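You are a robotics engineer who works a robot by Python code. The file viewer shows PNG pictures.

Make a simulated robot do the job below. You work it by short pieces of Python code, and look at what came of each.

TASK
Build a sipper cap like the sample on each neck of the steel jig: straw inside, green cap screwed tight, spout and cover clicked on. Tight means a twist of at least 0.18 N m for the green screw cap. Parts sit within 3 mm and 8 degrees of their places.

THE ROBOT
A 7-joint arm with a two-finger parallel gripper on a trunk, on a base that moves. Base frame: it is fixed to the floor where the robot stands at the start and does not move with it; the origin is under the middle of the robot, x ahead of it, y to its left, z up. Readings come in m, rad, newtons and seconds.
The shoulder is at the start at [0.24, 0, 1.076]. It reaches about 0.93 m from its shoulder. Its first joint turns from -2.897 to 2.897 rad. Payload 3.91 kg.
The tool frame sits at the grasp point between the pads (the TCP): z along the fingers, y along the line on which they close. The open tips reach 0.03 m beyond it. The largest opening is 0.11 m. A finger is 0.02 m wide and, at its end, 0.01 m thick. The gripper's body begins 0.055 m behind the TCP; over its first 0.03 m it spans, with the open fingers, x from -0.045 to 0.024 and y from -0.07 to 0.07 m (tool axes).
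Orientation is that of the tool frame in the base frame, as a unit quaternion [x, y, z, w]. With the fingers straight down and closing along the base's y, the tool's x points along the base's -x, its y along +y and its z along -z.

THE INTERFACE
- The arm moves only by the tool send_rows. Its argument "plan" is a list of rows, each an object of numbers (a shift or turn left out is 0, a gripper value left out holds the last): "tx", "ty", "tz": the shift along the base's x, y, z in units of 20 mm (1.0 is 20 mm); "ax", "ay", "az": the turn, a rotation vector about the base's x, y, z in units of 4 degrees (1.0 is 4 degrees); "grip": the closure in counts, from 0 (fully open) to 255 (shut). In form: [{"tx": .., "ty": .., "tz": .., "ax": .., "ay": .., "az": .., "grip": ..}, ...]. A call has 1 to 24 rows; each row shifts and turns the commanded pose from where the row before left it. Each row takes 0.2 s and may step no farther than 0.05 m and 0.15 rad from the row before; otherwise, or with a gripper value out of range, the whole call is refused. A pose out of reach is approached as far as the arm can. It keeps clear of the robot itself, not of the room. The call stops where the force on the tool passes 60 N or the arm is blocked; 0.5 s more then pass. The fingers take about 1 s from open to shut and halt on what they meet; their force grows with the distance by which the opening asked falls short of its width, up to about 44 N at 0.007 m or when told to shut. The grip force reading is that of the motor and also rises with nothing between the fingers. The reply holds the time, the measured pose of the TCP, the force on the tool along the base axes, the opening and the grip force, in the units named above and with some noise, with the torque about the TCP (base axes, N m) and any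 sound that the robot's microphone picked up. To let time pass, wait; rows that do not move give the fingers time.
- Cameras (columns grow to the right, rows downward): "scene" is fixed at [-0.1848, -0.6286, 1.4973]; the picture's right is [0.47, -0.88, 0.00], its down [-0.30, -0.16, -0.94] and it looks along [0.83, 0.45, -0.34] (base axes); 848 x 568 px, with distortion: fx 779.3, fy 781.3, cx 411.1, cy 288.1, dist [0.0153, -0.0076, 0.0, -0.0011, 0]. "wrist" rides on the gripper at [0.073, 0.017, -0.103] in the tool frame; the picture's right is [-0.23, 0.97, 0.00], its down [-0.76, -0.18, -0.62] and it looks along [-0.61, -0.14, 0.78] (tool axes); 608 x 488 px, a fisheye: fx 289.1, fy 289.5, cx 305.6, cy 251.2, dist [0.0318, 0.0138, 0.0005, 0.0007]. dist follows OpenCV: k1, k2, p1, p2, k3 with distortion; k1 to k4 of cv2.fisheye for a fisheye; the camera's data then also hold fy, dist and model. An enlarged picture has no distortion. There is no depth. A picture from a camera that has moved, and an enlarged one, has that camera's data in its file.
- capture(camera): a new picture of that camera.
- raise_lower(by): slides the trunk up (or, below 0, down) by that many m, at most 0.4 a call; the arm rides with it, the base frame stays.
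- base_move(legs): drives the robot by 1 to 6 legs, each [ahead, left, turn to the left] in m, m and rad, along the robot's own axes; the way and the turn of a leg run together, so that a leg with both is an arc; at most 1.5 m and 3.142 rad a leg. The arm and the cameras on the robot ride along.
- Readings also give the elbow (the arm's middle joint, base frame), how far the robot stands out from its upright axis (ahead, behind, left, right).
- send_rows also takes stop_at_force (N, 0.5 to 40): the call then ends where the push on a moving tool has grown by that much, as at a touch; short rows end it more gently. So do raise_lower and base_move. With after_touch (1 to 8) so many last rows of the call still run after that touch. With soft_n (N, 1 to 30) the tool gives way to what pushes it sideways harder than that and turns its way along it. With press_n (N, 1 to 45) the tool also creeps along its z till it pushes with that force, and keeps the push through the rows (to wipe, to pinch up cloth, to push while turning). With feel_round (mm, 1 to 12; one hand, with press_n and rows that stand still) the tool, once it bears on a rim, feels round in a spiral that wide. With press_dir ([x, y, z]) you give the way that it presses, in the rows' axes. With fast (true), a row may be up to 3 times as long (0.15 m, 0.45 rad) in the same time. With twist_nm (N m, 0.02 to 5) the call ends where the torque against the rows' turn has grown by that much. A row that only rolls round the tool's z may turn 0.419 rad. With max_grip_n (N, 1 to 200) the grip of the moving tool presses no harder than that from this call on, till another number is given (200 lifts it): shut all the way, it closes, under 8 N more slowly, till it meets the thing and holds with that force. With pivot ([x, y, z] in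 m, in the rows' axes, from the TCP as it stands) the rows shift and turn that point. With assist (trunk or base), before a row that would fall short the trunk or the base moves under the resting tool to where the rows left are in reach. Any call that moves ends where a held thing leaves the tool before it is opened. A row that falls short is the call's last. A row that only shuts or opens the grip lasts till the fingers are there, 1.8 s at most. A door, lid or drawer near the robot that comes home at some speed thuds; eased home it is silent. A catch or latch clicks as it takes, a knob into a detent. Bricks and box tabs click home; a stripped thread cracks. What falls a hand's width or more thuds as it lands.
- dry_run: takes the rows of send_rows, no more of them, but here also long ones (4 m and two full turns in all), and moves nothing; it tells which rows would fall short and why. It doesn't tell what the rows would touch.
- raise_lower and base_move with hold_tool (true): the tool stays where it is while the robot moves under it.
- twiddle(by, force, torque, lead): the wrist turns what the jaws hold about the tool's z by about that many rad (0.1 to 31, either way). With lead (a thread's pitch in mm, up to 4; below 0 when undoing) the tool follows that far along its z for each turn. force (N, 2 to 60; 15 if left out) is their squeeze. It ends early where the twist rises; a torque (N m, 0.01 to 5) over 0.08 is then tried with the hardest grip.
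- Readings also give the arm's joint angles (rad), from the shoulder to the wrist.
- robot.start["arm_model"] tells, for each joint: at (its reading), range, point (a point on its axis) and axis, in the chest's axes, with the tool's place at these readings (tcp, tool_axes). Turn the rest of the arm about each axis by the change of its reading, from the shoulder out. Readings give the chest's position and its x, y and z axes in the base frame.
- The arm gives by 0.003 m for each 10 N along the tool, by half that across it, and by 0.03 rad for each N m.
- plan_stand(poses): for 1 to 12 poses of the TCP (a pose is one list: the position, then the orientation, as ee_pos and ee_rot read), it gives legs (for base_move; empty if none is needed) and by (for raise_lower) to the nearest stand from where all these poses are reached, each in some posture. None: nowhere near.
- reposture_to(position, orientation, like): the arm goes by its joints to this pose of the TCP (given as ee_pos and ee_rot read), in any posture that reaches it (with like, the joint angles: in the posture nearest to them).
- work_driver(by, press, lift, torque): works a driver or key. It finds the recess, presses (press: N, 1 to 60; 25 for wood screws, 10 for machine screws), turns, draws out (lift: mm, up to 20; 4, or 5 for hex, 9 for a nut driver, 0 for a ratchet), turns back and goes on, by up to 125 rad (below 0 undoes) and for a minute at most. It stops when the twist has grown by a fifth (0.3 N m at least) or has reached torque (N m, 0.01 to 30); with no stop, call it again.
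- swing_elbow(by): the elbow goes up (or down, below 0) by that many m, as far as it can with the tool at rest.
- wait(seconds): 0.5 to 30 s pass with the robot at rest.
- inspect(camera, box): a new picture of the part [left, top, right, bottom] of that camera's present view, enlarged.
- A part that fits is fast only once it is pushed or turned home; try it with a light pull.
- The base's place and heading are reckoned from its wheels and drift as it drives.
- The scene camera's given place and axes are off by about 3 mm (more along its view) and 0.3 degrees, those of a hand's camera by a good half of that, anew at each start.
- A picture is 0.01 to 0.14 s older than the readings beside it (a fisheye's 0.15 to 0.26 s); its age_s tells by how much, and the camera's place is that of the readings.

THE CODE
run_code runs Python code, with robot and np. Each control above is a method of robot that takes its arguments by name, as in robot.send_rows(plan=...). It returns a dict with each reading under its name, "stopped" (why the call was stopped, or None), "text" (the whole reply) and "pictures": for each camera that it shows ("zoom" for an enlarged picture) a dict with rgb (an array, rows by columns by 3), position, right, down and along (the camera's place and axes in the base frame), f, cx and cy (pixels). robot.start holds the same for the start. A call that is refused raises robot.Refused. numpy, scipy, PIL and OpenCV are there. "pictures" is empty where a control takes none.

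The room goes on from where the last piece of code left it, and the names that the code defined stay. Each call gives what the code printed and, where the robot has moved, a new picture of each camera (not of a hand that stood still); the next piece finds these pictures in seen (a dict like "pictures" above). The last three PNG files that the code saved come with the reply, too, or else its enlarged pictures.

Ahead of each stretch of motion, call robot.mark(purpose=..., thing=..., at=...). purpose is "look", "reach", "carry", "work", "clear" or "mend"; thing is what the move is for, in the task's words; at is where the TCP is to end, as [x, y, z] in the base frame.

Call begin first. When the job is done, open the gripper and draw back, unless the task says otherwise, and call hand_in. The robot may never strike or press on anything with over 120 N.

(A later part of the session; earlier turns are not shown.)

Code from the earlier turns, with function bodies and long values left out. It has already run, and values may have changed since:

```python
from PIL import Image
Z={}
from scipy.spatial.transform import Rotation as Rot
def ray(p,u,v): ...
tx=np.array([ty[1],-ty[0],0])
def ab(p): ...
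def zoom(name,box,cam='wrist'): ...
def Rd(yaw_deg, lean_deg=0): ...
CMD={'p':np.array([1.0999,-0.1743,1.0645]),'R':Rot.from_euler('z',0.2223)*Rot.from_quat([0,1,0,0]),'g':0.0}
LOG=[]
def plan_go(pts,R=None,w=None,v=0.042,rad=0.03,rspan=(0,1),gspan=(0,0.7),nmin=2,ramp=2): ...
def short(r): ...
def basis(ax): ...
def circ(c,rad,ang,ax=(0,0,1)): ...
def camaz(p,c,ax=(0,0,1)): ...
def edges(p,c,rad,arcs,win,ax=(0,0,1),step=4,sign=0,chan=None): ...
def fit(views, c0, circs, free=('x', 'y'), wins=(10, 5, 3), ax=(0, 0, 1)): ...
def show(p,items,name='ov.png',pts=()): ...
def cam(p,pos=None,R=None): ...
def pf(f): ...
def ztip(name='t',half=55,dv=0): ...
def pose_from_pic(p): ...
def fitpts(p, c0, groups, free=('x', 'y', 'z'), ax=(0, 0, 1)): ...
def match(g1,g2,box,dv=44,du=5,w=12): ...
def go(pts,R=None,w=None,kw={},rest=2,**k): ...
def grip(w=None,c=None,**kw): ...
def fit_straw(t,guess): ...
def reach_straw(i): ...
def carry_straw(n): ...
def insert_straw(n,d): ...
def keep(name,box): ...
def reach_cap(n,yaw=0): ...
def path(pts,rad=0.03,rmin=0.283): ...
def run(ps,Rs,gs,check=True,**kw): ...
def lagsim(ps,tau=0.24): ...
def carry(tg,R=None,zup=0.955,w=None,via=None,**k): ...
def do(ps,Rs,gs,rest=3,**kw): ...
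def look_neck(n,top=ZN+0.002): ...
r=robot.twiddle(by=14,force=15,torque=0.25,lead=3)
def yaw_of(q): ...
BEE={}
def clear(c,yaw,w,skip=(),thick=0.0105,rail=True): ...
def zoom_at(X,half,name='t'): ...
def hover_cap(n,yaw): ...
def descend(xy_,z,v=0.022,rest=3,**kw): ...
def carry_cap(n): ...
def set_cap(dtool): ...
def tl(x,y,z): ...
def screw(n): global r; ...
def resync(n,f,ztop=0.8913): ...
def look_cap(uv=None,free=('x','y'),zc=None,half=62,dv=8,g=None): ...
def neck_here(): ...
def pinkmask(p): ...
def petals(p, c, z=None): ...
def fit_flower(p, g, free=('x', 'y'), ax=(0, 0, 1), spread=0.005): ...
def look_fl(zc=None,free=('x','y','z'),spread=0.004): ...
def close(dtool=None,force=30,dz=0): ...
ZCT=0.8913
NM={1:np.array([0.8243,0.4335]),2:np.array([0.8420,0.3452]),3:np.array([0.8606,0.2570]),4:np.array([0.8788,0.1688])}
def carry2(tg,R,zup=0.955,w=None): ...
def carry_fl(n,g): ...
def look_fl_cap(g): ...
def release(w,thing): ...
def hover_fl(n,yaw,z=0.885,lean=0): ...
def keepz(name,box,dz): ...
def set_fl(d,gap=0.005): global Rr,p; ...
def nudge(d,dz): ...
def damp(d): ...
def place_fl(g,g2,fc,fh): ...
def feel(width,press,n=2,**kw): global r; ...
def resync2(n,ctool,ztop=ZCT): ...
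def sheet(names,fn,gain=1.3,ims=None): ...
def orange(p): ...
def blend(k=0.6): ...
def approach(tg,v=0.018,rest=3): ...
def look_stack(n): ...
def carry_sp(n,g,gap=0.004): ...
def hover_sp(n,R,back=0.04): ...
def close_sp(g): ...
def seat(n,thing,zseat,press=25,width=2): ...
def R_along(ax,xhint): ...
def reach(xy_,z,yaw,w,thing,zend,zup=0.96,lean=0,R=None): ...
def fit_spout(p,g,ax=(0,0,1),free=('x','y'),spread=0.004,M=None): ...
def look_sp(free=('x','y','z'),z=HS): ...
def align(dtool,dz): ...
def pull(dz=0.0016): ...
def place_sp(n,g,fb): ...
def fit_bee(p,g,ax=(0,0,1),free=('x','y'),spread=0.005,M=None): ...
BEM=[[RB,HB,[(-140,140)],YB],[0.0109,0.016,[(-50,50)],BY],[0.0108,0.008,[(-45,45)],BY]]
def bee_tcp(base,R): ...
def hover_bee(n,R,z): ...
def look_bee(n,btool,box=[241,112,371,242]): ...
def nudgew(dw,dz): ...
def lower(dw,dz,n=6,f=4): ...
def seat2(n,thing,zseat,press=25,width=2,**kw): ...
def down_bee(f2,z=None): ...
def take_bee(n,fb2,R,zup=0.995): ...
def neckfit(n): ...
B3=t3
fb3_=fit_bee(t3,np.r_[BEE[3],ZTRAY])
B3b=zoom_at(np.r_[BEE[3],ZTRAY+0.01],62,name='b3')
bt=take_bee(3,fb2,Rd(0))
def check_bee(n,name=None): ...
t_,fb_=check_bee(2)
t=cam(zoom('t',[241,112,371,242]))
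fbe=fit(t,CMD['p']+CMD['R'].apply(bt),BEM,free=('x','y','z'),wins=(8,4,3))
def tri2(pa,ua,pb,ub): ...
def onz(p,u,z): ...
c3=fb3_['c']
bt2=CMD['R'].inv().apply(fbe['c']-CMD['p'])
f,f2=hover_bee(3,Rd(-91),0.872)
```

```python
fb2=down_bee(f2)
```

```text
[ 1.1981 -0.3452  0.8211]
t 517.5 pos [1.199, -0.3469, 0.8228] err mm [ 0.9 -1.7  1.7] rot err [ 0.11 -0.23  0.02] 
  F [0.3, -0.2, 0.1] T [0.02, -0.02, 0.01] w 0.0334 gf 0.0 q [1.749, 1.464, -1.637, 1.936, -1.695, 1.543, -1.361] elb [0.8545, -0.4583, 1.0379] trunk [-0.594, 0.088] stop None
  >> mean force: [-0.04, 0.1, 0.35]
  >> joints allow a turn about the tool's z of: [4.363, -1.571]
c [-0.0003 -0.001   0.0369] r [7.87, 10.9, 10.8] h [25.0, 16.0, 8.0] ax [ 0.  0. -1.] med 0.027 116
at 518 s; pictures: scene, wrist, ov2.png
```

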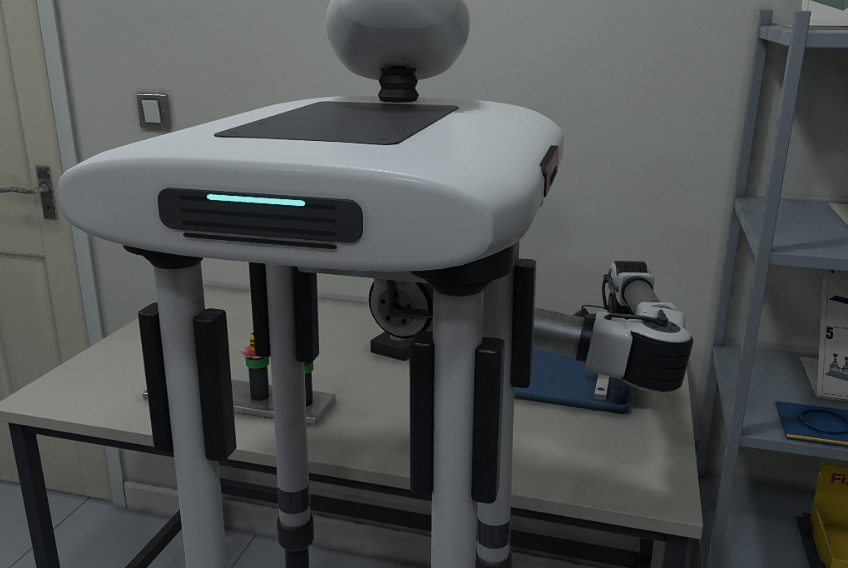

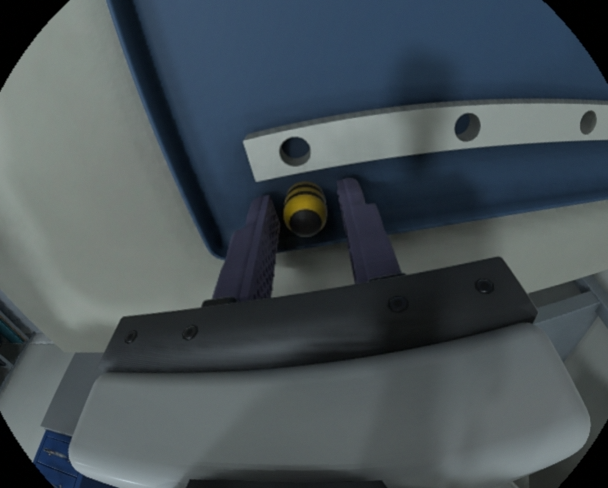

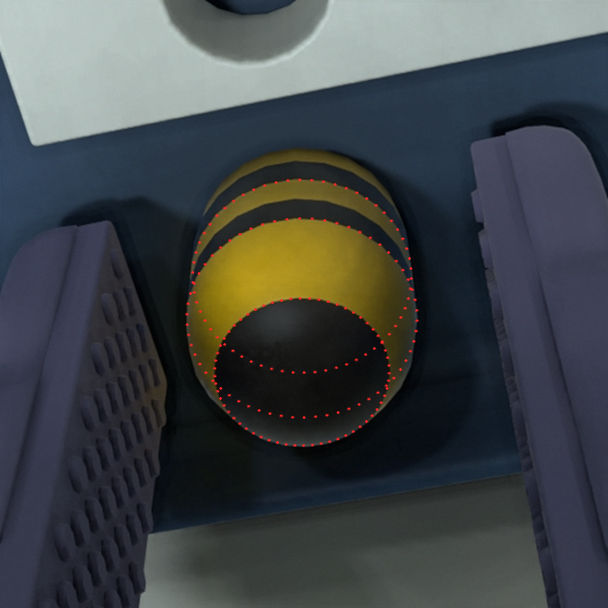

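```python
bt=take_bee(4,fb2,Rd(0))
fbe,fs,fs2=look_bee(4,bt); fn=neckfit(4); print('neck-cover',(fn['c']-fbe['c'])[:2]*1000)
fbt=fit(cam(Z['t']),fbe['c'],BEM,free=('x','y','z','tx','ty'),wins=(4,3)); pf(fbt)
```

```text
t 518.5 pos [1.199, -0.3469, 0.8229] err mm [ 0.9 -1.7  1.8] rot err [ 0.11 -0.23  0.02] 
  F [-0.7, 0.5, -0.1] T [-0.02, -0.04, 0.0] w 0.0205 gf 43.7 q [1.749, 1.464, -1.637, 1.936, -1.695, 1.543, -1.361] elb [0.8545, -0.4583, 1.0379] trunk [-0.594, 0.088] stop None
  >> mean force: [-0.1, -0.16, -0.01]
  >> joints allow a turn about the tool's z of: [4.363, -1.571]
c [-0.0002  0.0002  0.0371] r [7.87, 10.9, 10.8] h [25.0, 16.0, 8.0] ax [ 0.  0. -1.] med 0.03 115
[0.8787 0.1686 0.9602]
z when 3/10/30 mm aside [0.942, 0.955, 0.976] rows 22
t 523.7 pos [0.8774, 0.1682, 0.962] err mm [-1.3 -0.4  1.8] rot err [ 0.01 -0.11  0.11] 
  F [-0.6, 1.3, -0.7] T [0.02, -0.02, -0.02] w 0.0205 gf 43.6 q [0.246, 1.894, -1.351, 2.498, -1.206, 1.443, -0.878] elb [1.1441, -0.0774, 1.1996] trunk [-0.594, 0.088] stop None
  >> mean force: [0.09, 0.55, -0.17]
  >> joints allow a turn about the tool's z of: [4.014, -2.269]
c [0.8787 0.1688 0.9234] r [7.87, 10.9, 10.8] h [25.0, 16.0, 8.0] ax [0. 0. 1.] med 0.03 118
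c [0.8773 0.1687 0.9176] r [15.0, 15.0] h [-19.1, -26.3] ax [0. 0. 1.] med 0.11 45
c [0.8766 0.1687 0.9195] r [15.0, 15.0, 15.0] h [-19.1, -26.3, -19.1] ax [0. 0. 1.] med 0.121 53
spout - cover mm [-1.4219 -0.0952 -5.7706] [-2.0878 -0.0652 -3.9   ]  spout-NM [-1.5218 -0.1035]
c [0.8785 0.1681 0.8913] r [17.4] h [-97.3] ax [0. 0. 1.] med 0.026 35
neck-cover [-0.1527 -0.7229]
c [0.8787 0.1686 0.9234] r [7.87, 10.9, 10.8] h [25.0, 16.0, 8.0] ax [-0.0009  0.0075  1.    ] med 0.029 118
at 524 s; pictures: scene, wrist, ov.png, ov2.png
```

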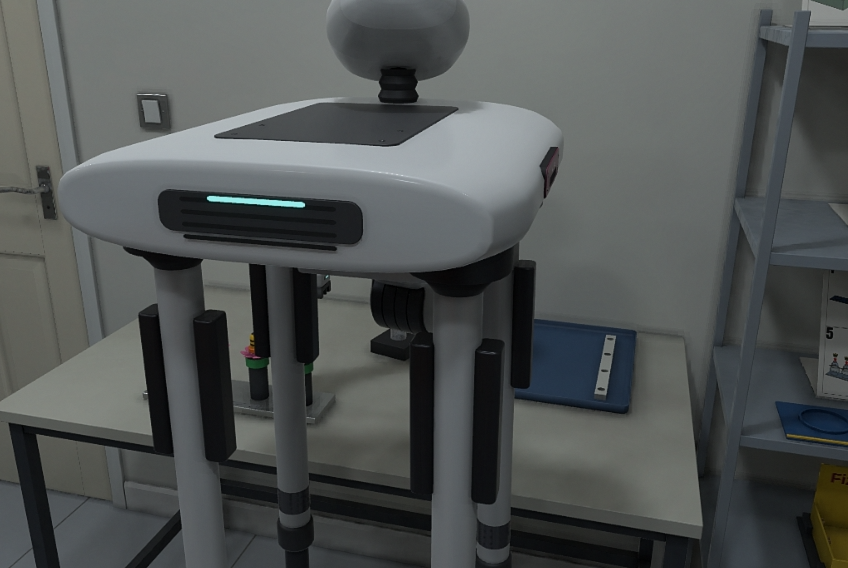

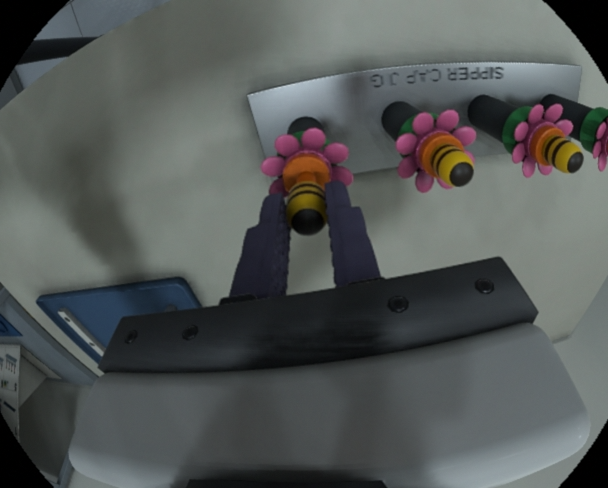

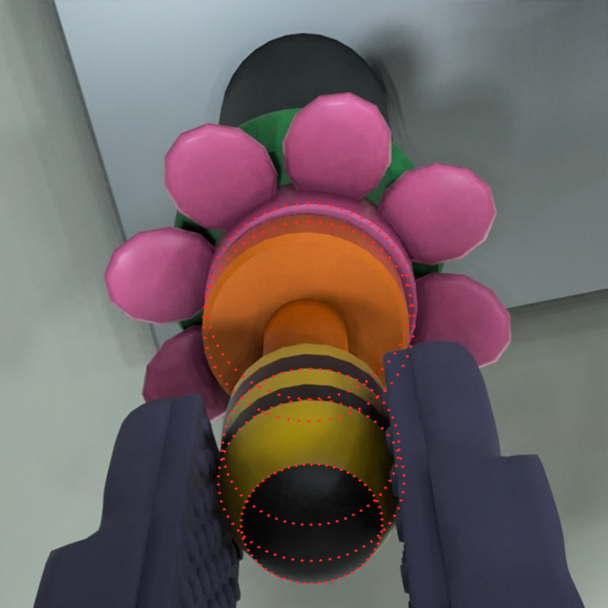

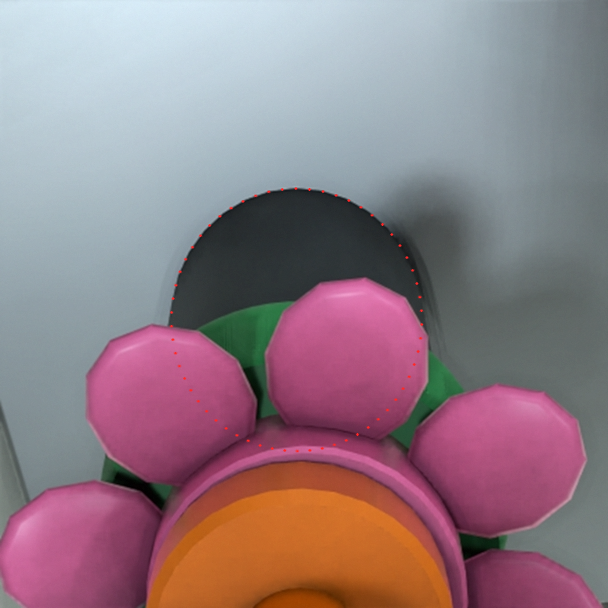

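```python
t=cam(Z['t']); o=dict(sign=-1,chan=(0,1,-1))
M=[[0.015,-0.0191,[(75,115),(245,285)],o],[0.015,-0.0263,[(-60,60)],o]]
for z in (0.9158,):
    fs=fit(t,np.r_[NM[4]+[0.0005,-0.0005],z],M,free=('x','y'),wins=(10,6,3)); pf(fs)
fs2=fit(t,fs['c'],M+[[0.015,-0.0191,[(-60,60)]]],free=('x','y','z'),wins=(4,3)); pf(fs2)
print((fs['c']-fbe['c'])*1000,(fs2['c']-fbe['c'])*1000); show(t,[fs2]);
```

```text
c [0.8794 0.1682 0.9158] r [15.0, 15.0] h [-19.1, -26.3] ax [0. 0. 1.] med 0.033 50
c [0.8795 0.1682 0.9156] r [15.0, 15.0, 15.0] h [-19.1, -26.3, -19.1] ax [0. 0. 1.] med 0.03 80
[ 0.6874 -0.565  -7.5706] [ 0.7539 -0.5564 -7.7993]
at 524 s; pictures: ov.png
```

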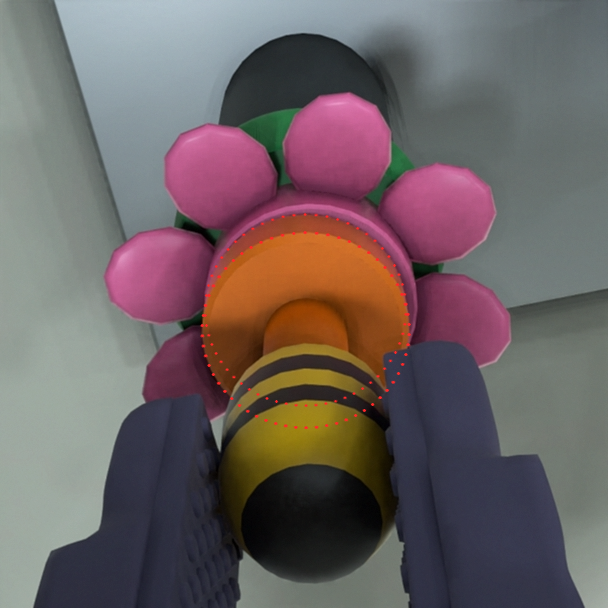

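```python
dw=np.array([0.0007,-0.00055,0])+blend(0.2)*[1,1,0]; print(dw)
lower(dw,-0.021,n=7)
print(CMD['p'])
if r['stopped'] is None and r['ee_pos'][2]<0.943:
    sn=seat2(4,'bee cover',0.936,press=22)
    if sn:
        dz=0.0012+max(0,r['wrist_force'][2])*0.0003
        fz=pull(dz); print('pull',dz,fz)
t=cam(zoom('t',[241,112,371,242]))
fbe=fit(t,CMD['p']+CMD['R'].apply(bt),BEM,free=('x','y','z'),wins=(8,4,3)); pf(fbe); print(CMD['R'].inv().apply(fbe['c']-CMD['p']))
Image.fromarray(np.clip(Z['t']['rgb']*1.3,0,255).astype(np.uint8)).save('z.png')
```

```text
[ 0.0005 -0.0003  0.    ]
t 525.7 pos [0.8782, 0.1663, 0.9382] err mm [-1. -2. -1.] rot err [ 0.01 -0.11  0.11] 
  F [-0.6, -0.2, 0.3] T [-0.01, -0.01, 0.01] w 0.0205 gf 44.0 q [0.236, 1.876, -1.424, 2.517, -1.276, 1.41, -0.862] elb [1.1403, -0.0741, 1.1913] trunk [-0.594, 0.088] stop None
  >> mean force: [-0.01, -0.08, 0.13]
  >> joints allow a turn about the tool's z of: [3.84, -2.269]
[0.8792 0.1683 0.9392]
t 527.5 pos [0.879, 0.1676, 0.9371] err mm [-0.2 -0.7 -2.1] rot err [-0.05  0.46 -0.01] 
  F [0.2, 0.1, -0.6] T [0.0, 0.03, -0.02] w 0.0205 gf 44.1 q [0.239, 1.869, -1.431, 2.513, -1.279, 1.405, -0.869] elb [1.1446, -0.0734, 1.1891] trunk [-0.595, 0.088] stop stopped in row 2: it sank and bears again, or is held from two sides; the commanded pose is now the measured one
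  >> mean force: [-0.18, -0.07, 8.39]
  >> joints allow a turn about the tool's z of: [3.84, -2.094]
  >> the tool went since the first touch: [0.0007, 0.0007, -0.0009]
  >> heard: snap, pop
  >> stopped in row 2: it sank and bears again, or is held from two sides; the commanded pose is now the measured one
sank 1.1 snapped True
t 528.8 pos [0.8793, 0.1686, 0.9373] err mm [ 0.1  0.3 -1. ] rot err [ 0.06  0.47 -0.01] 
  F [-0.5, -1.1, 0.3] T [-0.04, 0.0, -0.03] w 0.0205 gf 43.6 q [0.241, 1.869, -1.428, 2.513, -1.276, 1.407, -0.869] elb [1.145, -0.0745, 1.1893] trunk [-0.595, 0.088] stop None
  >> mean force: [-0.63, -0.24, 0.27]
  >> joints allow a turn about the tool's z of: [3.84, -2.094]
pull 0.0012 0.27
c [0.8792 0.1685 0.9015] r [7.87, 10.9, 10.8] h [25.0, 16.0, 8.0] ax [0. 0. 1.] med 0.03 118
[-0.0001  0.0002  0.0368]
at 529 s; pictures: scene, wrist, z.png
```

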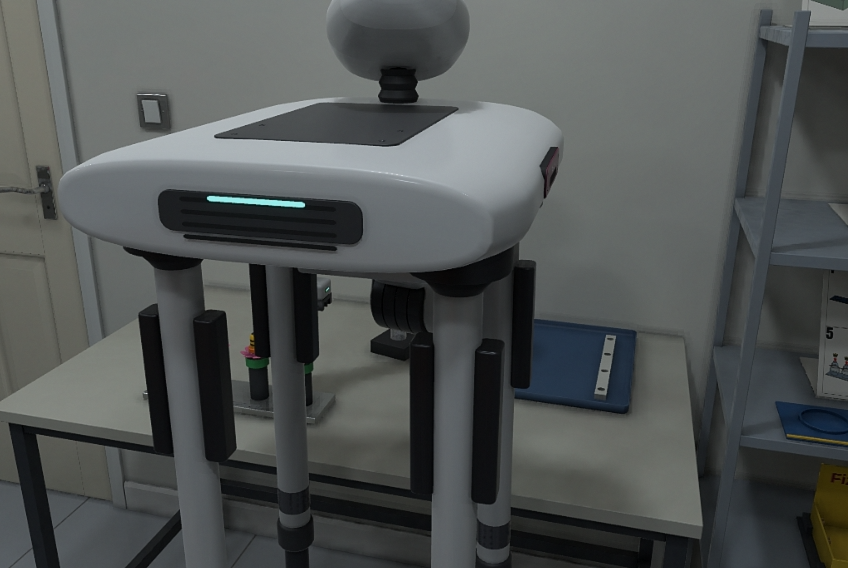

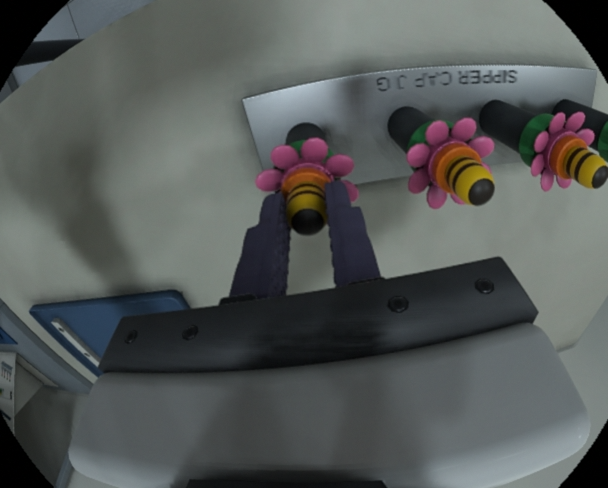

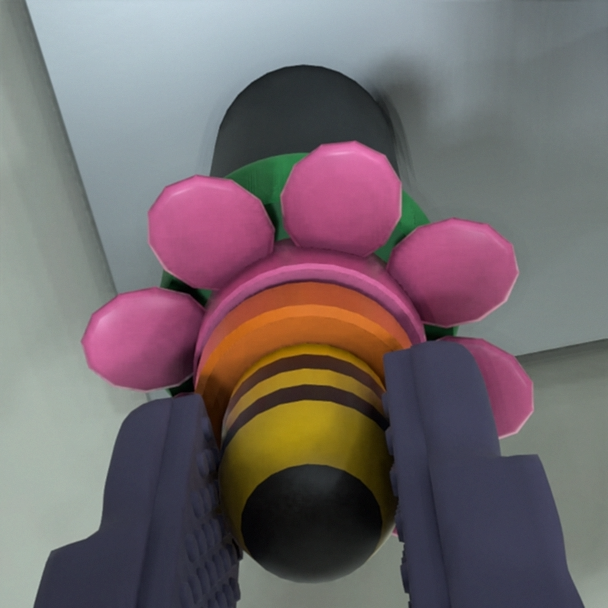

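```python
bt=CMD['R'].inv().apply(fbe['c']-CMD['p'])
Q=Rot.from_quat(r['ee_rot']); CMD['R']=Q
p=CMD['p']; robot.mark(purpose='mend',thing='bee cover',at=[float(p[0]),float(p[1]),float(p[2]+0.021)])
ps=[p]+[p+[0,0,0.021*k] for k in (0.1,0.3,0.6,0.85,1,1,1,1)]
run(ps,[CMD['R']]*len(ps),None,check=False)
def look4(n=4):
    t=cam(zoom('t',[241,112,371,242])); o=dict(sign=-1,chan=(0,1,-1))
    fbe=fit(t,CMD['p']+CMD['R'].apply(bt),BEM,free=('x','y','z'),wins=(8,4,3)); pf(fbe)
    M=[[0.015,-0.0191,[(75,115),(245,285)],o],[0.015,-0.0263,[(-60,60)],o]]
    fs=fit(t,np.r_[NM[n],0.9176],M,free=('x','y'),wins=(22,12,6,3)); pf(fs)
    fs2=fit(t,fs['c'],M+[[0.015,-0.0191,[(-60,60)]]],free=('x','y','z'),wins=(5,4,3)); pf(fs2)
    print((fs['c']-fbe['c'])*1000,(fs2['c']-fbe['c'])*1000); show(t,[fs2,fbe]); return fbe,fs,fs2
fbe,fs,fs2=look4(); fn=neckfit(4)
```

```text
t 530.5 pos [0.8776, 0.1681, 0.9592] err mm [-1.6 -0.2 -0.1] rot err [ 0.13 -0.1  -0.  ] 
  F [0.3, -0.3, -0.6] T [-0.02, 0.0, 0.0] w 0.0205 gf 43.8 q [0.251, 1.887, -1.358, 2.501, -1.211, 1.436, -0.881] elb [1.1442, -0.0783, 1.1972] trunk [-0.595, 0.088] stop None
  >> mean force: [-0.04, -0.08, 0.22]
  >> joints allow a turn about the tool's z of: [4.014, -2.269]
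c [0.8789 0.1685 0.9228] r [7.87, 10.9, 10.8] h [25.0, 16.0, 8.0] ax [0. 0. 1.] med 0.033 118
c [0.8767 0.1673 0.9176] r [15.0, 15.0] h [-19.1, -26.3] ax [0. 0. 1.] med 0.161 30
c [0.8765 0.1674 0.9181] r [15.0, 15.0, 15.0] h [-19.1, -26.3, -19.1] ax [0. 0. 1.] med 0.154 49
[-2.1617 -1.1643 -5.2335] [-2.4093 -1.0533 -4.7512]
c [0.8794 0.1684 0.8913] r [17.4] h [-97.3] ax [0. 0. 1.] med 0.033 35
at 531 s; pictures: scene, wrist, ov.png, ov2.png
```

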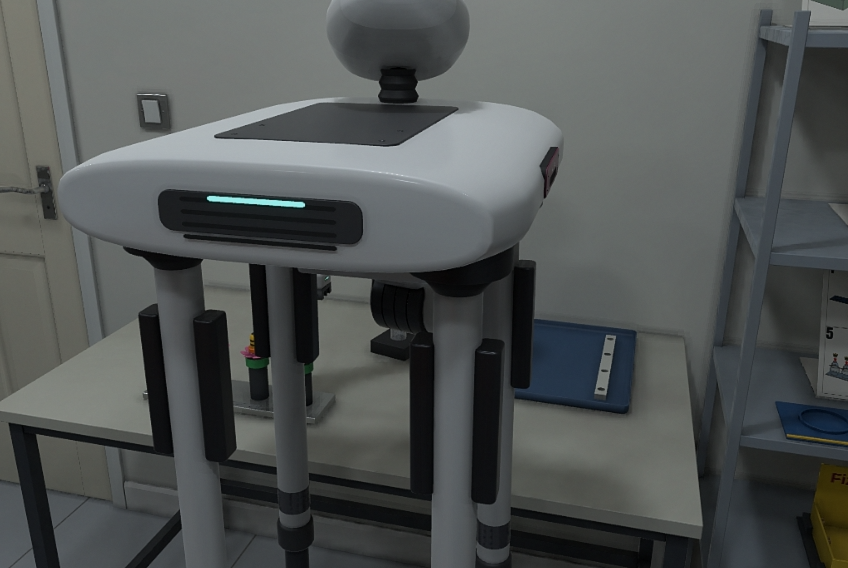

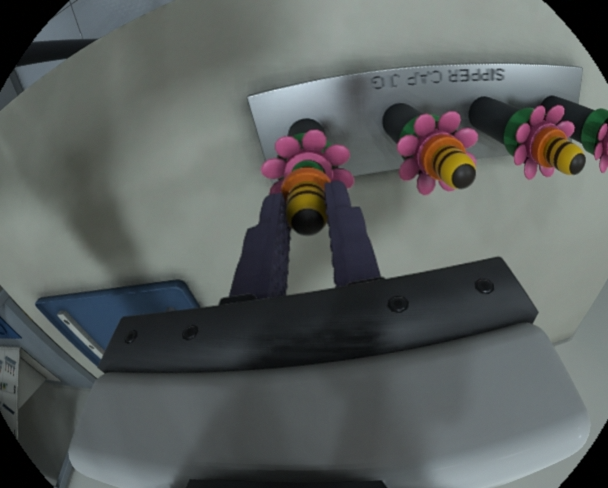

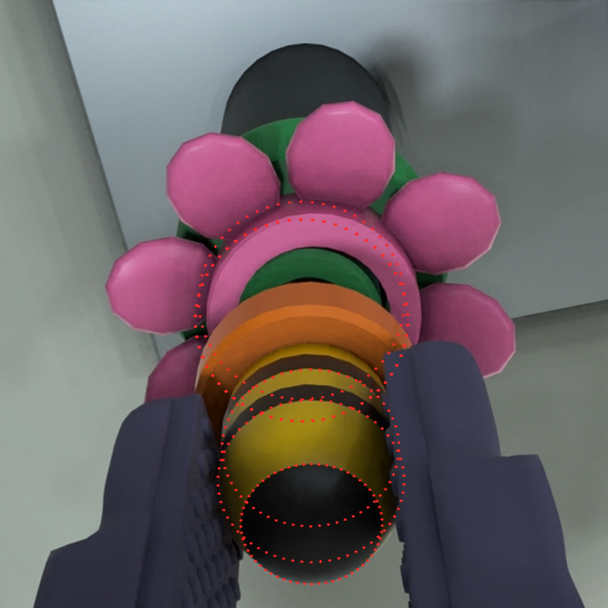

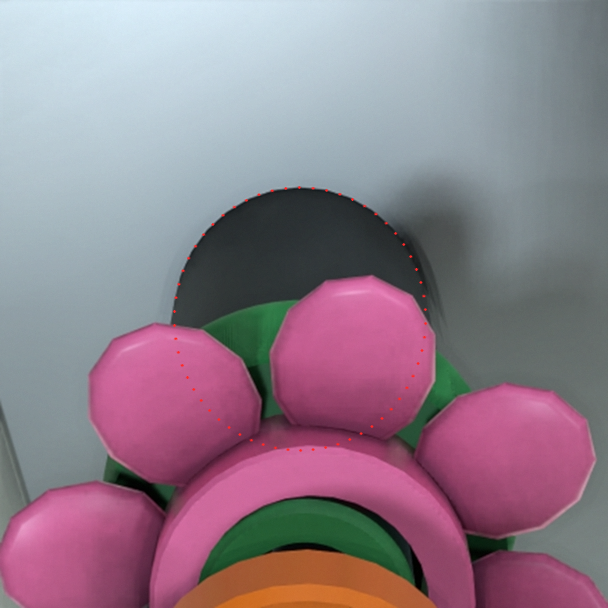

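```python
t=cam(zoom('t',[266,140,346,220])); o=dict(sign=-1,chan=(0,1,-1))
M=[[0.015,-0.0191,[(75,95),(-95,-75)],o],[0.015,-0.0263,[(-60,60)],o],[0.015,-0.0191,[(-60,60)]]]
fs=fit(t,fbe['c']+[0,0,0.0183],M[1:],free=('x','y'),wins=(14,8,4)); pf(fs)
fs2=fit(t,fs['c'],M,free=('x','y','z'),wins=(5,4)); pf(fs2); print('spout vs cover',(fs['c']-fbe['c'])*1000,(fs2['c']-fbe['c'])*1000)
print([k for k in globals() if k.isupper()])
for k in ('CAPM','BOSS','FLM'):
    if k in globals(): print(k,globals()[k])
show(t,[fs2],pts=[np.r_[NM[4],ZCT]+np.r_[-tx[:2]*x,0] for x in (0.006,0.008,0.01,0.012,0.014,0.016)]);
print([l['text'].split('chest axes')[1][60:] for l in LOG if 'heard' in l['text']])
```

```text
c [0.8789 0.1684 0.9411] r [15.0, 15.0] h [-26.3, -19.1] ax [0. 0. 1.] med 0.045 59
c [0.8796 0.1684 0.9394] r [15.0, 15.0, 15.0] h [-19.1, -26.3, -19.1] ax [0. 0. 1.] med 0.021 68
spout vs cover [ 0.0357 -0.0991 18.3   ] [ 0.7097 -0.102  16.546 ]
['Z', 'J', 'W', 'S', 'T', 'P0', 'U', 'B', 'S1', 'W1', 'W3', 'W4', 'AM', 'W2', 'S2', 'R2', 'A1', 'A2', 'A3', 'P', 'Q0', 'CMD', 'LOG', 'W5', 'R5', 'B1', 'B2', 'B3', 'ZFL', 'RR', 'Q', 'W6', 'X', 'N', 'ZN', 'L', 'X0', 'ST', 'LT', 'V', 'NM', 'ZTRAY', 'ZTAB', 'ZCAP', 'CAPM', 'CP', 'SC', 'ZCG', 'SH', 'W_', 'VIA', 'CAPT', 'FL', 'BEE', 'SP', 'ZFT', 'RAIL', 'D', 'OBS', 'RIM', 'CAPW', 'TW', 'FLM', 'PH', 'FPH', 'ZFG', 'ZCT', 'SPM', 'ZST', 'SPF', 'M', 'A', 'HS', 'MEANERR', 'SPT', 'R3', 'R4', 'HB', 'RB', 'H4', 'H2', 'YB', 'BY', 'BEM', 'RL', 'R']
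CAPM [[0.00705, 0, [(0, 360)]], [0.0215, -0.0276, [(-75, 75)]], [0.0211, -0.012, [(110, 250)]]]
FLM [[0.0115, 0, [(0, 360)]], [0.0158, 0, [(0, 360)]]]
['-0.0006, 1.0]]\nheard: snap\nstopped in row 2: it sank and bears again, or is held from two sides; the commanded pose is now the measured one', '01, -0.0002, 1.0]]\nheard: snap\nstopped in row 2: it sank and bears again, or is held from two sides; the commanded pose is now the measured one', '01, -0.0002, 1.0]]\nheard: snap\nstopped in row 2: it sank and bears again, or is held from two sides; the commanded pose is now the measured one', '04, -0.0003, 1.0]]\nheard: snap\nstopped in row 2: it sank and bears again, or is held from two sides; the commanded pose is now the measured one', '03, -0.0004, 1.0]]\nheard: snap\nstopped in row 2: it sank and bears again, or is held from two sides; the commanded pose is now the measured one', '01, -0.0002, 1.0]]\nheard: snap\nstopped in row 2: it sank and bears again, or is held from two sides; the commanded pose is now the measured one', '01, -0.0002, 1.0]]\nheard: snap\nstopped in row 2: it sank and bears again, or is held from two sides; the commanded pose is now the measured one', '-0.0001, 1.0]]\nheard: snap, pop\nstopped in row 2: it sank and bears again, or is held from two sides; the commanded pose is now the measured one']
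at 531 s; pictures: ov.png
```

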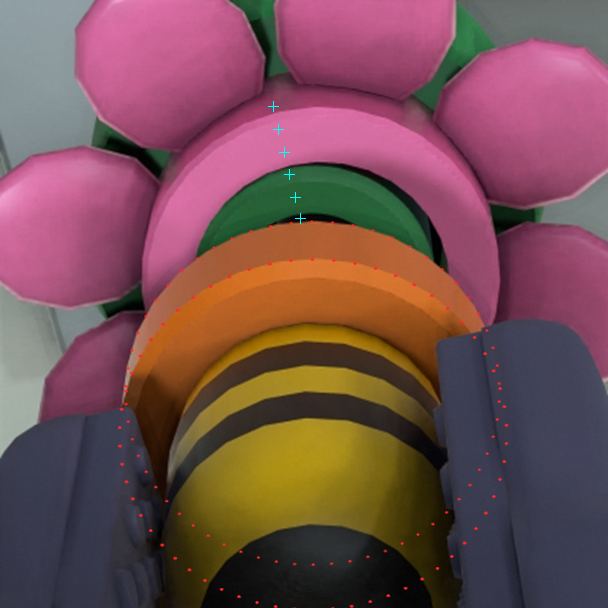

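```python
t=cam(zoom('t',[281,145,335,199]))
g=np.r_[0.8794,0.1684,ZCT]
fo=fit(t,g,[[0.0105,-0.0008,[(-75,-10)],dict(sign=-1,chan=(-1,1,0))],[0.0105,-0.0008,[(20,85)],dict(sign=-1,chan=(-1,1,0))]],free=('x','y'),wins=(12,6,4)); pf(fo)
fi=fit(t,fo['c'],[[0.00705,0,[(-22,22)],dict(sign=1,chan=(0,1,0),step=2)]],free=('x','y'),wins=(10,5)); pf(fi)
show(t,[fo,fi]);
for l in LOG:
    if 'heard' in l['text']: print(l['t'],l['ee_pos'],l['mean force'],l['the tool went since the first touch'] if 'the tool went since the first touch' in l else '')
```

```text
c [0.879  0.1687 0.8913] r [10.5, 10.5] h [-0.8, -0.8] ax [0. 0. 1.] med 0.058 30
c [0.8795 0.1685 0.8913] r [7.05] h [0.0] ax [0. 0. 1.] med 0.016 22
395.6 [0.8253, 0.4318, 0.931] [0.05, 0.77, 6.15] [-0.0003, 0.0007, -0.0009]
415.6 [0.8423, 0.3426, 0.9307] [0.05, 0.38, 6.03] [-0.0007, 0.0004, -0.0008]
433.4 [0.8619, 0.2554, 0.9314] [1.51, -0.3, 5.86] [0.0005, -0.0001, -0.0008]
451.2 [0.8782, 0.1682, 0.9294] [-0.67, -0.16, 6.8] [-0.001, 0.0001, -0.0008]
471.4 [0.8194, 0.4304, 0.936] [-0.98, 1.17, 7.42] [-0.0005, 0.0006, -0.0006]
491.2 [0.8403, 0.3443, 0.9357] [0.62, 0.63, 7.85] [-0.0001, 0.0004, -0.0008]
509.5 [0.8605, 0.2545, 0.9368] [0.47, -1.14, 7.69] [-0.0004, -0.0006, -0.0008]
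527.5 [0.879, 0.1676, 0.9371] [-0.18, -0.07, 8.39] [0.0007, 0.0007, -0.0009]
at 531 s; pictures: ov.png
```

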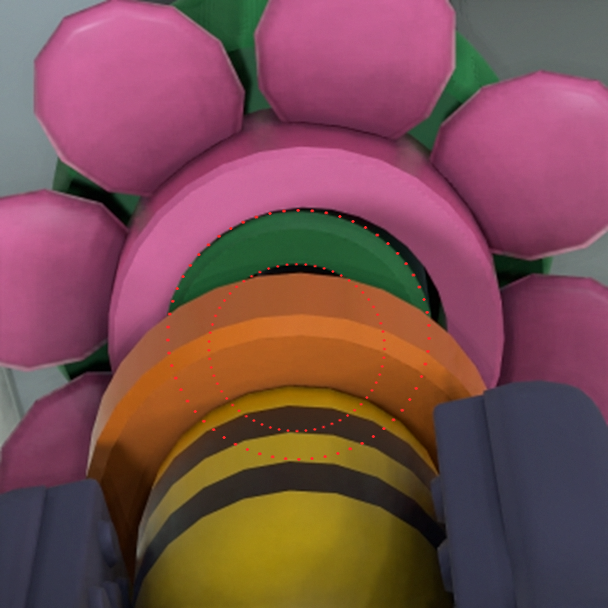

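```python
p=CMD['p']; robot.mark(purpose='mend',thing='spout',at=[float(p[0]),float(p[1]),0.936])
dw=np.array([0.0005,0.0001,0])+blend(0.15)*[1,1,0]; print(dw)
lower(dw,-0.0205,n=8,f=3)
print(CMD['p'])
def look5(n=4):
    t=cam(zoom('t',[241,112,371,242]))
    fbe=fit(t,CMD['p']+CMD['R'].apply(bt),BEM,free=('x','y','z'),wins=(8,4,3)); pf(fbe)
    Image.fromarray(np.clip(Z['t']['rgb']*1.3,0,255).astype(np.uint8)).save('z.png')
    fn=neckfit(n); print('neck-cover',(fn['c']-fbe['c'])*1000); return fbe,fn
fbe,fn=look5()
```

```text
[0.0003 0.0003 0.    ]
t 533.0 pos [0.8778, 0.1668, 0.9385] err mm [-1.7 -1.8 -0.3] rot err [ 0.01 -0.11 -0.  ] 
  F [0.1, -0.3, 0.1] T [0.0, 0.03, 0.03] w 0.0205 gf 43.7 q [0.239, 1.871, -1.428, 2.513, -1.276, 1.407, -0.869] elb [1.1433, -0.0782, 1.1912] trunk [-0.594, 0.088] stop stopped in row 10: the force on the tool changed by as much as was asked; the commanded pose now lies on the row's line, as far along as the tool got
  >> mean force: [0.23, -1.06, 0.7]
  >> joints allow a turn about the tool's z of: [3.84, -2.094]
  >> stopped in row 10: the force on the tool changed by as much as was asked; the commanded pose now lies on the row's line, as far along as the tool got
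[0.8795 0.1686 0.9388]
c [0.8792 0.1688 0.9023] r [7.87, 10.9, 10.8] h [25.0, 16.0, 8.0] ax [0. 0. 1.] med 0.033 118
c [0.8793 0.1681 0.8913] r [17.4] h [-97.3] ax [0. 0. 1.] med 0.033 35
neck-cover [  0.0704  -0.7266 -11.006 ]
at 533 s; pictures: scene, wrist, z.png, ov2.png
```

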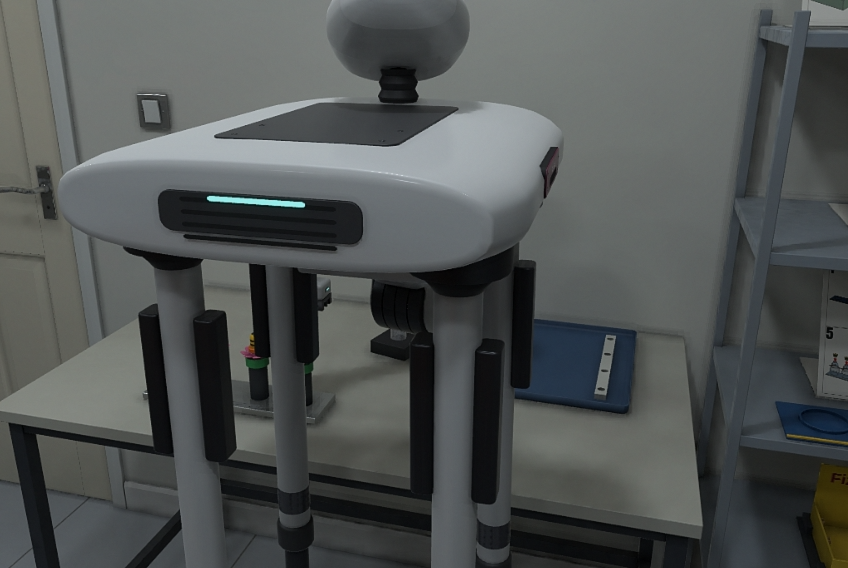

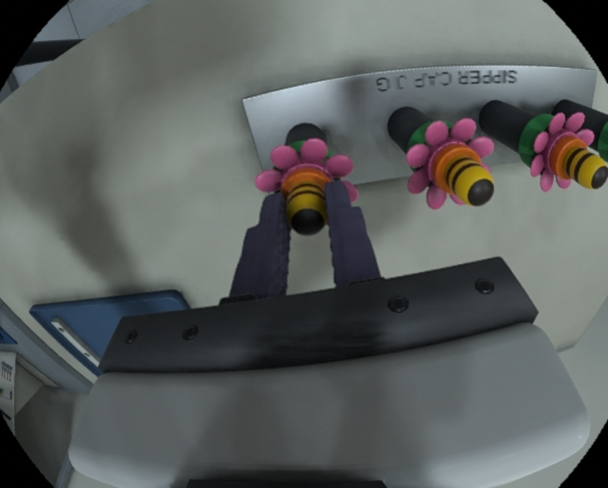

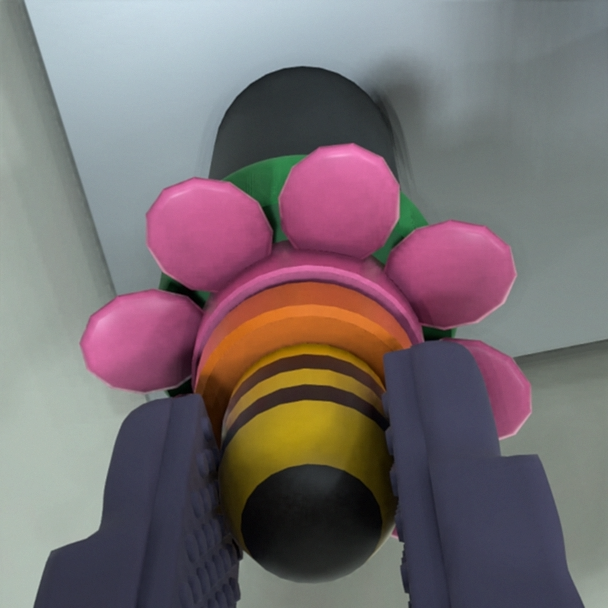

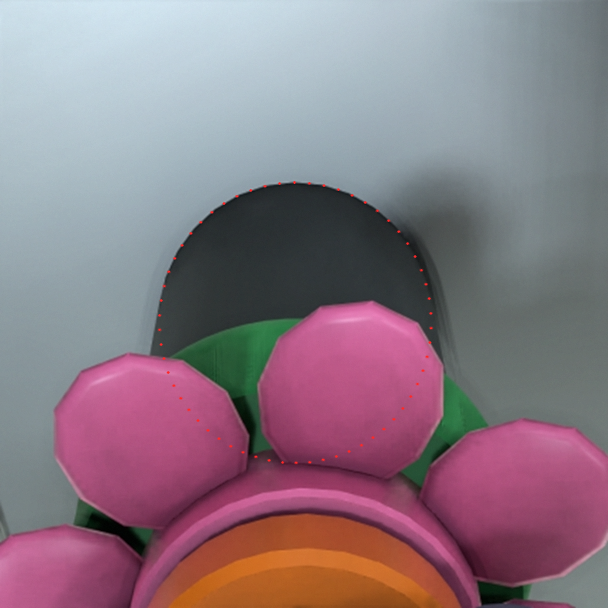

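```python
p=CMD['p']; robot.mark(purpose='work',thing='spout',at=[float(p[0]),float(p[1]),0.936])
ps=[p]+[p+[0,-0.0001,-0.0075*k/6] for k in (1,2,3,4,5,6,6,6,6)]
run(ps,[CMD['R']]*len(ps),None,check=False); print(CMD['p'])
```

```text
t 534.8 pos [0.8782, 0.1684, 0.9368] err mm [-1.3 -0.1  5.5] rot err [ 0.14 -0.22 -0.  ] 
  F [0.9, -2.1, 18.0] T [-0.07, -0.06, -0.03] w 0.0205 gf 44.0 q [0.236, 1.869, -1.435, 2.515, -1.285, 1.403, -0.866] elb [1.1448, -0.0719, 1.1924] trunk [-0.594, 0.088] stop None
  >> mean force: [0.12, -1.8, 17.31]
  >> joints allow a turn about the tool's z of: [3.84, -2.094]
[0.8795 0.1685 0.9313]
at 535 s; pictures: scene, wrist
```

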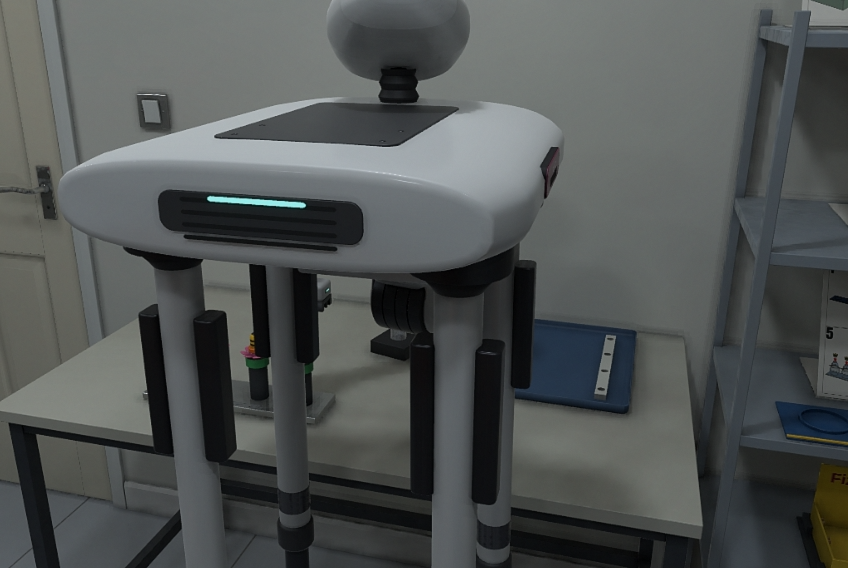

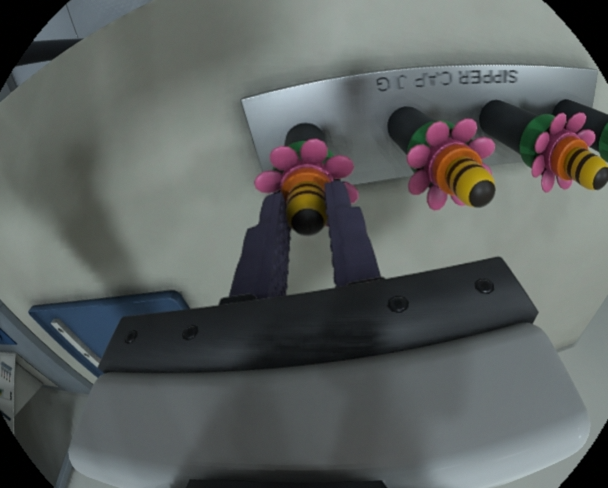

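```python
p=CMD['p']
ps=[p]+[p+[0,-0.0001,-0.0025*k/3] for k in (1,2,3,3,3,3)]
run(ps,[CMD['R']]*len(ps),None,check=False); print(CMD['p'])
t=cam(zoom('t',[241,112,371,242]))
fbe=fit(t,CMD['p']+CMD['R'].apply(bt),BEM,free=('x','y','z'),wins=(8,4,3)); pf(fbe); print(CMD['R'].inv().apply(fbe['c']-CMD['p']))
Image.fromarray(np.clip(Z['t']['rgb']*1.3,0,255).astype(np.uint8)).save('z.png')
```

```text
t 536.1 pos [0.8781, 0.1686, 0.9368] err mm [-1.4  0.2  8. ] rot err [ 0.14 -0.22 -0.  ] 
  F [1.4, -1.8, 24.0] T [-0.06, -0.01, 0.03] w 0.0205 gf 44.1 q [0.236, 1.869, -1.435, 2.515, -1.286, 1.403, -0.866] elb [1.1448, -0.0719, 1.1924] trunk [-0.594, 0.088] stop None
  >> mean force: [0.84, -1.87, 23.35]
  >> joints allow a turn about the tool's z of: [3.84, -2.094]
[0.8795 0.1684 0.9288]
c [0.8792 0.1686 0.8923] r [7.87, 10.9, 10.8] h [25.0, 16.0, 8.0] ax [0. 0. 1.] med 0.031 118
[-0.0001  0.0001  0.0365]
at 536 s; pictures: scene, wrist, z.png
```

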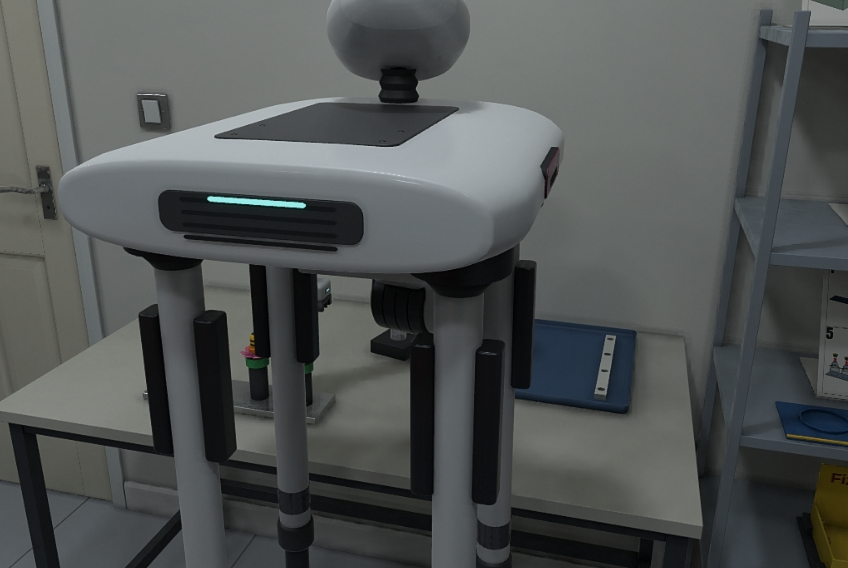

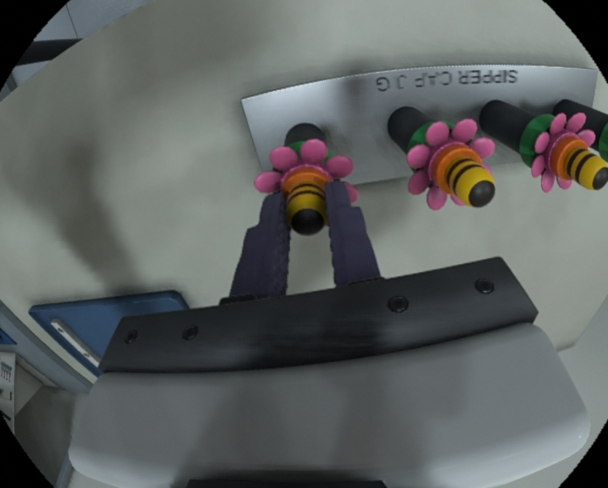

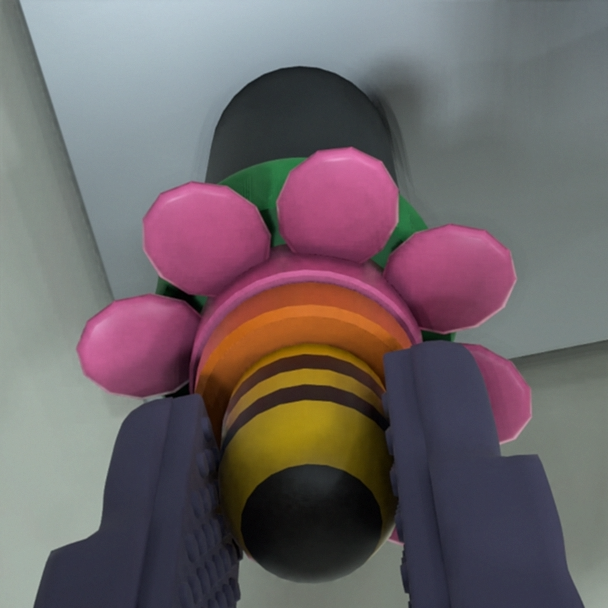

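```python
CM_save=dict(CMD)
CMD['p']=np.r_[CMD['p'][:2],0.9358]
t=cam(zoom('t',[241,112,371,242]))
fbe=fit(t,CMD['p']+CMD['R'].apply(bt),BEM,free=('x','y','z'),wins=(8,4,3)); pf(fbe)
o=dict(sign=-1,chan=(0,1,-1))
fs=fit(t,fbe['c']+[0,0,0.0183],[[0.015,-0.0263,[(-60,60)],o],[0.015,-0.0191,[(-60,60)]]],free=('x','y'),wins=(8,4)); pf(fs)
fc=fit(t,np.r_[NM[4],ZCT],[[0.0218,-0.0276,[(-22,-8),(30,40)],dict(sign=-1,chan=(-1,1,0),step=2)]],free=('x','y'),wins=(12,5,3)); pf(fc)
show(t,[fs,fc],'ov.png')
fn=neckfit(4)
for n in (3,2):
    t_,fb_=check_bee(n); print(n,(fb_['c']-np.r_[NM[n],0.8993])*1000)
CMD.update(CM_save)
for i,l in enumerate(LOG):
    if 'heard' in l['text']: print(LOG[i-1]['t'],LOG[i-1]['ee_pos'],LOG[i-1]['wrist_force'],'->',l['t'],l['ee_pos'],l['wrist_force'],'|',LOG[i+1]['ee_pos'],LOG[i+1]['mean force'])
print(LOG[-1]['text'][-400:]); print(LOG[-2]['text'][-400:])
```

```text
c [0.8793 0.1686 0.8992] r [7.87, 10.9, 10.8] h [25.0, 16.0, 8.0] ax [0. 0. 1.] med 0.03 118
c [0.8793 0.1685 0.9175] r [15.0, 15.0] h [-26.3, -19.1] ax [0. 0. 1.] med 0.035 60
c [0.8783 0.1689 0.8913] r [21.8] h [-27.6] ax [0. 0. 1.] med 0.09 12
c [0.8786 0.1674 0.8913] r [17.4] h [-97.3] ax [0. 0. 1.] med 0.024 35
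c [0.8612 0.2553 0.8994] r [7.87, 10.9, 10.8] h [25.0, 16.0, 8.0] ax [0. 0. 1.] med 0.031 118
3 [ 0.5838 -1.7215  0.144 ]
c [0.8433 0.3429 0.8992] r [7.87, 10.9, 10.8] h [25.0, 16.0, 8.0] ax [0. 0. 1.] med 0.046 118
2 [ 1.2974 -2.2991 -0.1288]
393.4 [0.8255, 0.4308, 0.9376] [0.1, -0.4, -0.3] -> 395.6 [0.8253, 0.4318, 0.931] [2.1, -2.9, 2.6] | [0.8253, 0.4318, 0.931] [-0.42, -0.34, -2.75]
413.4 [0.8432, 0.343, 0.9398] [-0.1, 0.6, -0.6] -> 415.6 [0.8423, 0.3426, 0.9307] [0.0, 0.2, 0.6] | [0.8423, 0.3427, 0.9308] [-1.49, -0.39, -5.63]
431.1 [0.8607, 0.2566, 0.9407] [-0.2, -1.2, 0.3] -> 433.4 [0.8619, 0.2554, 0.9314] [0.6, 0.8, 0.2] | [0.862, 0.2555, 0.9314] [-2.8, -1.09, -2.81]
448.8 [0.8795, 0.1686, 0.9379] [0.4, -0.3, 0.1] -> 451.2 [0.8782, 0.1682, 0.9294] [-2.5, -1.4, 2.2] | [0.8782, 0.1682, 0.9294] [-3.09, -0.54, -3.43]
469.6 [0.8187, 0.4296, 0.9392] [-0.7, 1.2, 1.0] -> 471.4 [0.8194, 0.4304, 0.936] [-0.7, -2.3, 3.4] | [0.8194, 0.4306, 0.9361] [-1.05, -3.31, 1.03]
489.4 [0.8408, 0.3424, 0.9399] [-0.3, 0.6, 0.2] -> 491.2 [0.8403, 0.3443, 0.9357] [0.3, 0.0, -0.2] | [0.8403, 0.3443, 0.9357] [-0.27, -0.4, -2.99]
507.5 [0.8609, 0.2566, 0.9417] [-0.2, -0.3, -0.9] -> 509.5 [0.8605, 0.2545, 0.9368] [-0.3, 0.0, 1.3] | [0.8605, 0.2546, 0.9368] [-0.45, 0.15, -3.08]
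525.7 [0.8782, 0.1663, 0.9382] [-0.6, -0.2, 0.3] -> 527.5 [0.879, 0.1676, 0.9371] [0.2, 0.1, -0.6] | [0.8793, 0.1686, 0.9373] [-0.63, -0.24, 0.27]
0.236, 1.869, -1.435, 2.515, -1.286, 1.403, -0.866]
elbow: [1.1448, -0.0719, 1.1924]
joints allow a turn about the tool's z of: [3.84, -2.094]
trunk travel left (down, up): [-0.594, 0.088]
robot x, y, heading: [0.5717, -0.1587, 0.22]
stands out: [0.658, 0.34, 0.34, 0.34]
chest position: [0.7037, -0.127, 1.0792]
chest axes: [[0.975, 0.2223, 0.0009], [-0.2223, 0.975, 0.0008], [-0.0007, -0.001, 1.0]]
236, 1.869, -1.435, 2.515, -1.285, 1.403, -0.866]
elbow: [1.1448, -0.0719, 1.1924]
joints allow a turn about the tool's z of: [3.84, -2.094]
trunk travel left (down, up): [-0.594, 0.088]
robot x, y, heading: [0.5717, -0.1587, 0.22]
stands out: [0.658, 0.34, 0.34, 0.34]
chest position: [0.7038, -0.1269, 1.0792]
chest axes: [[0.975, 0.2223, 0.0007], [-0.2223, 0.975, 0.0006], [-0.0006, -0.0007, 1.0]]
at 536 s; pictures: ov.png, ov2.png
```

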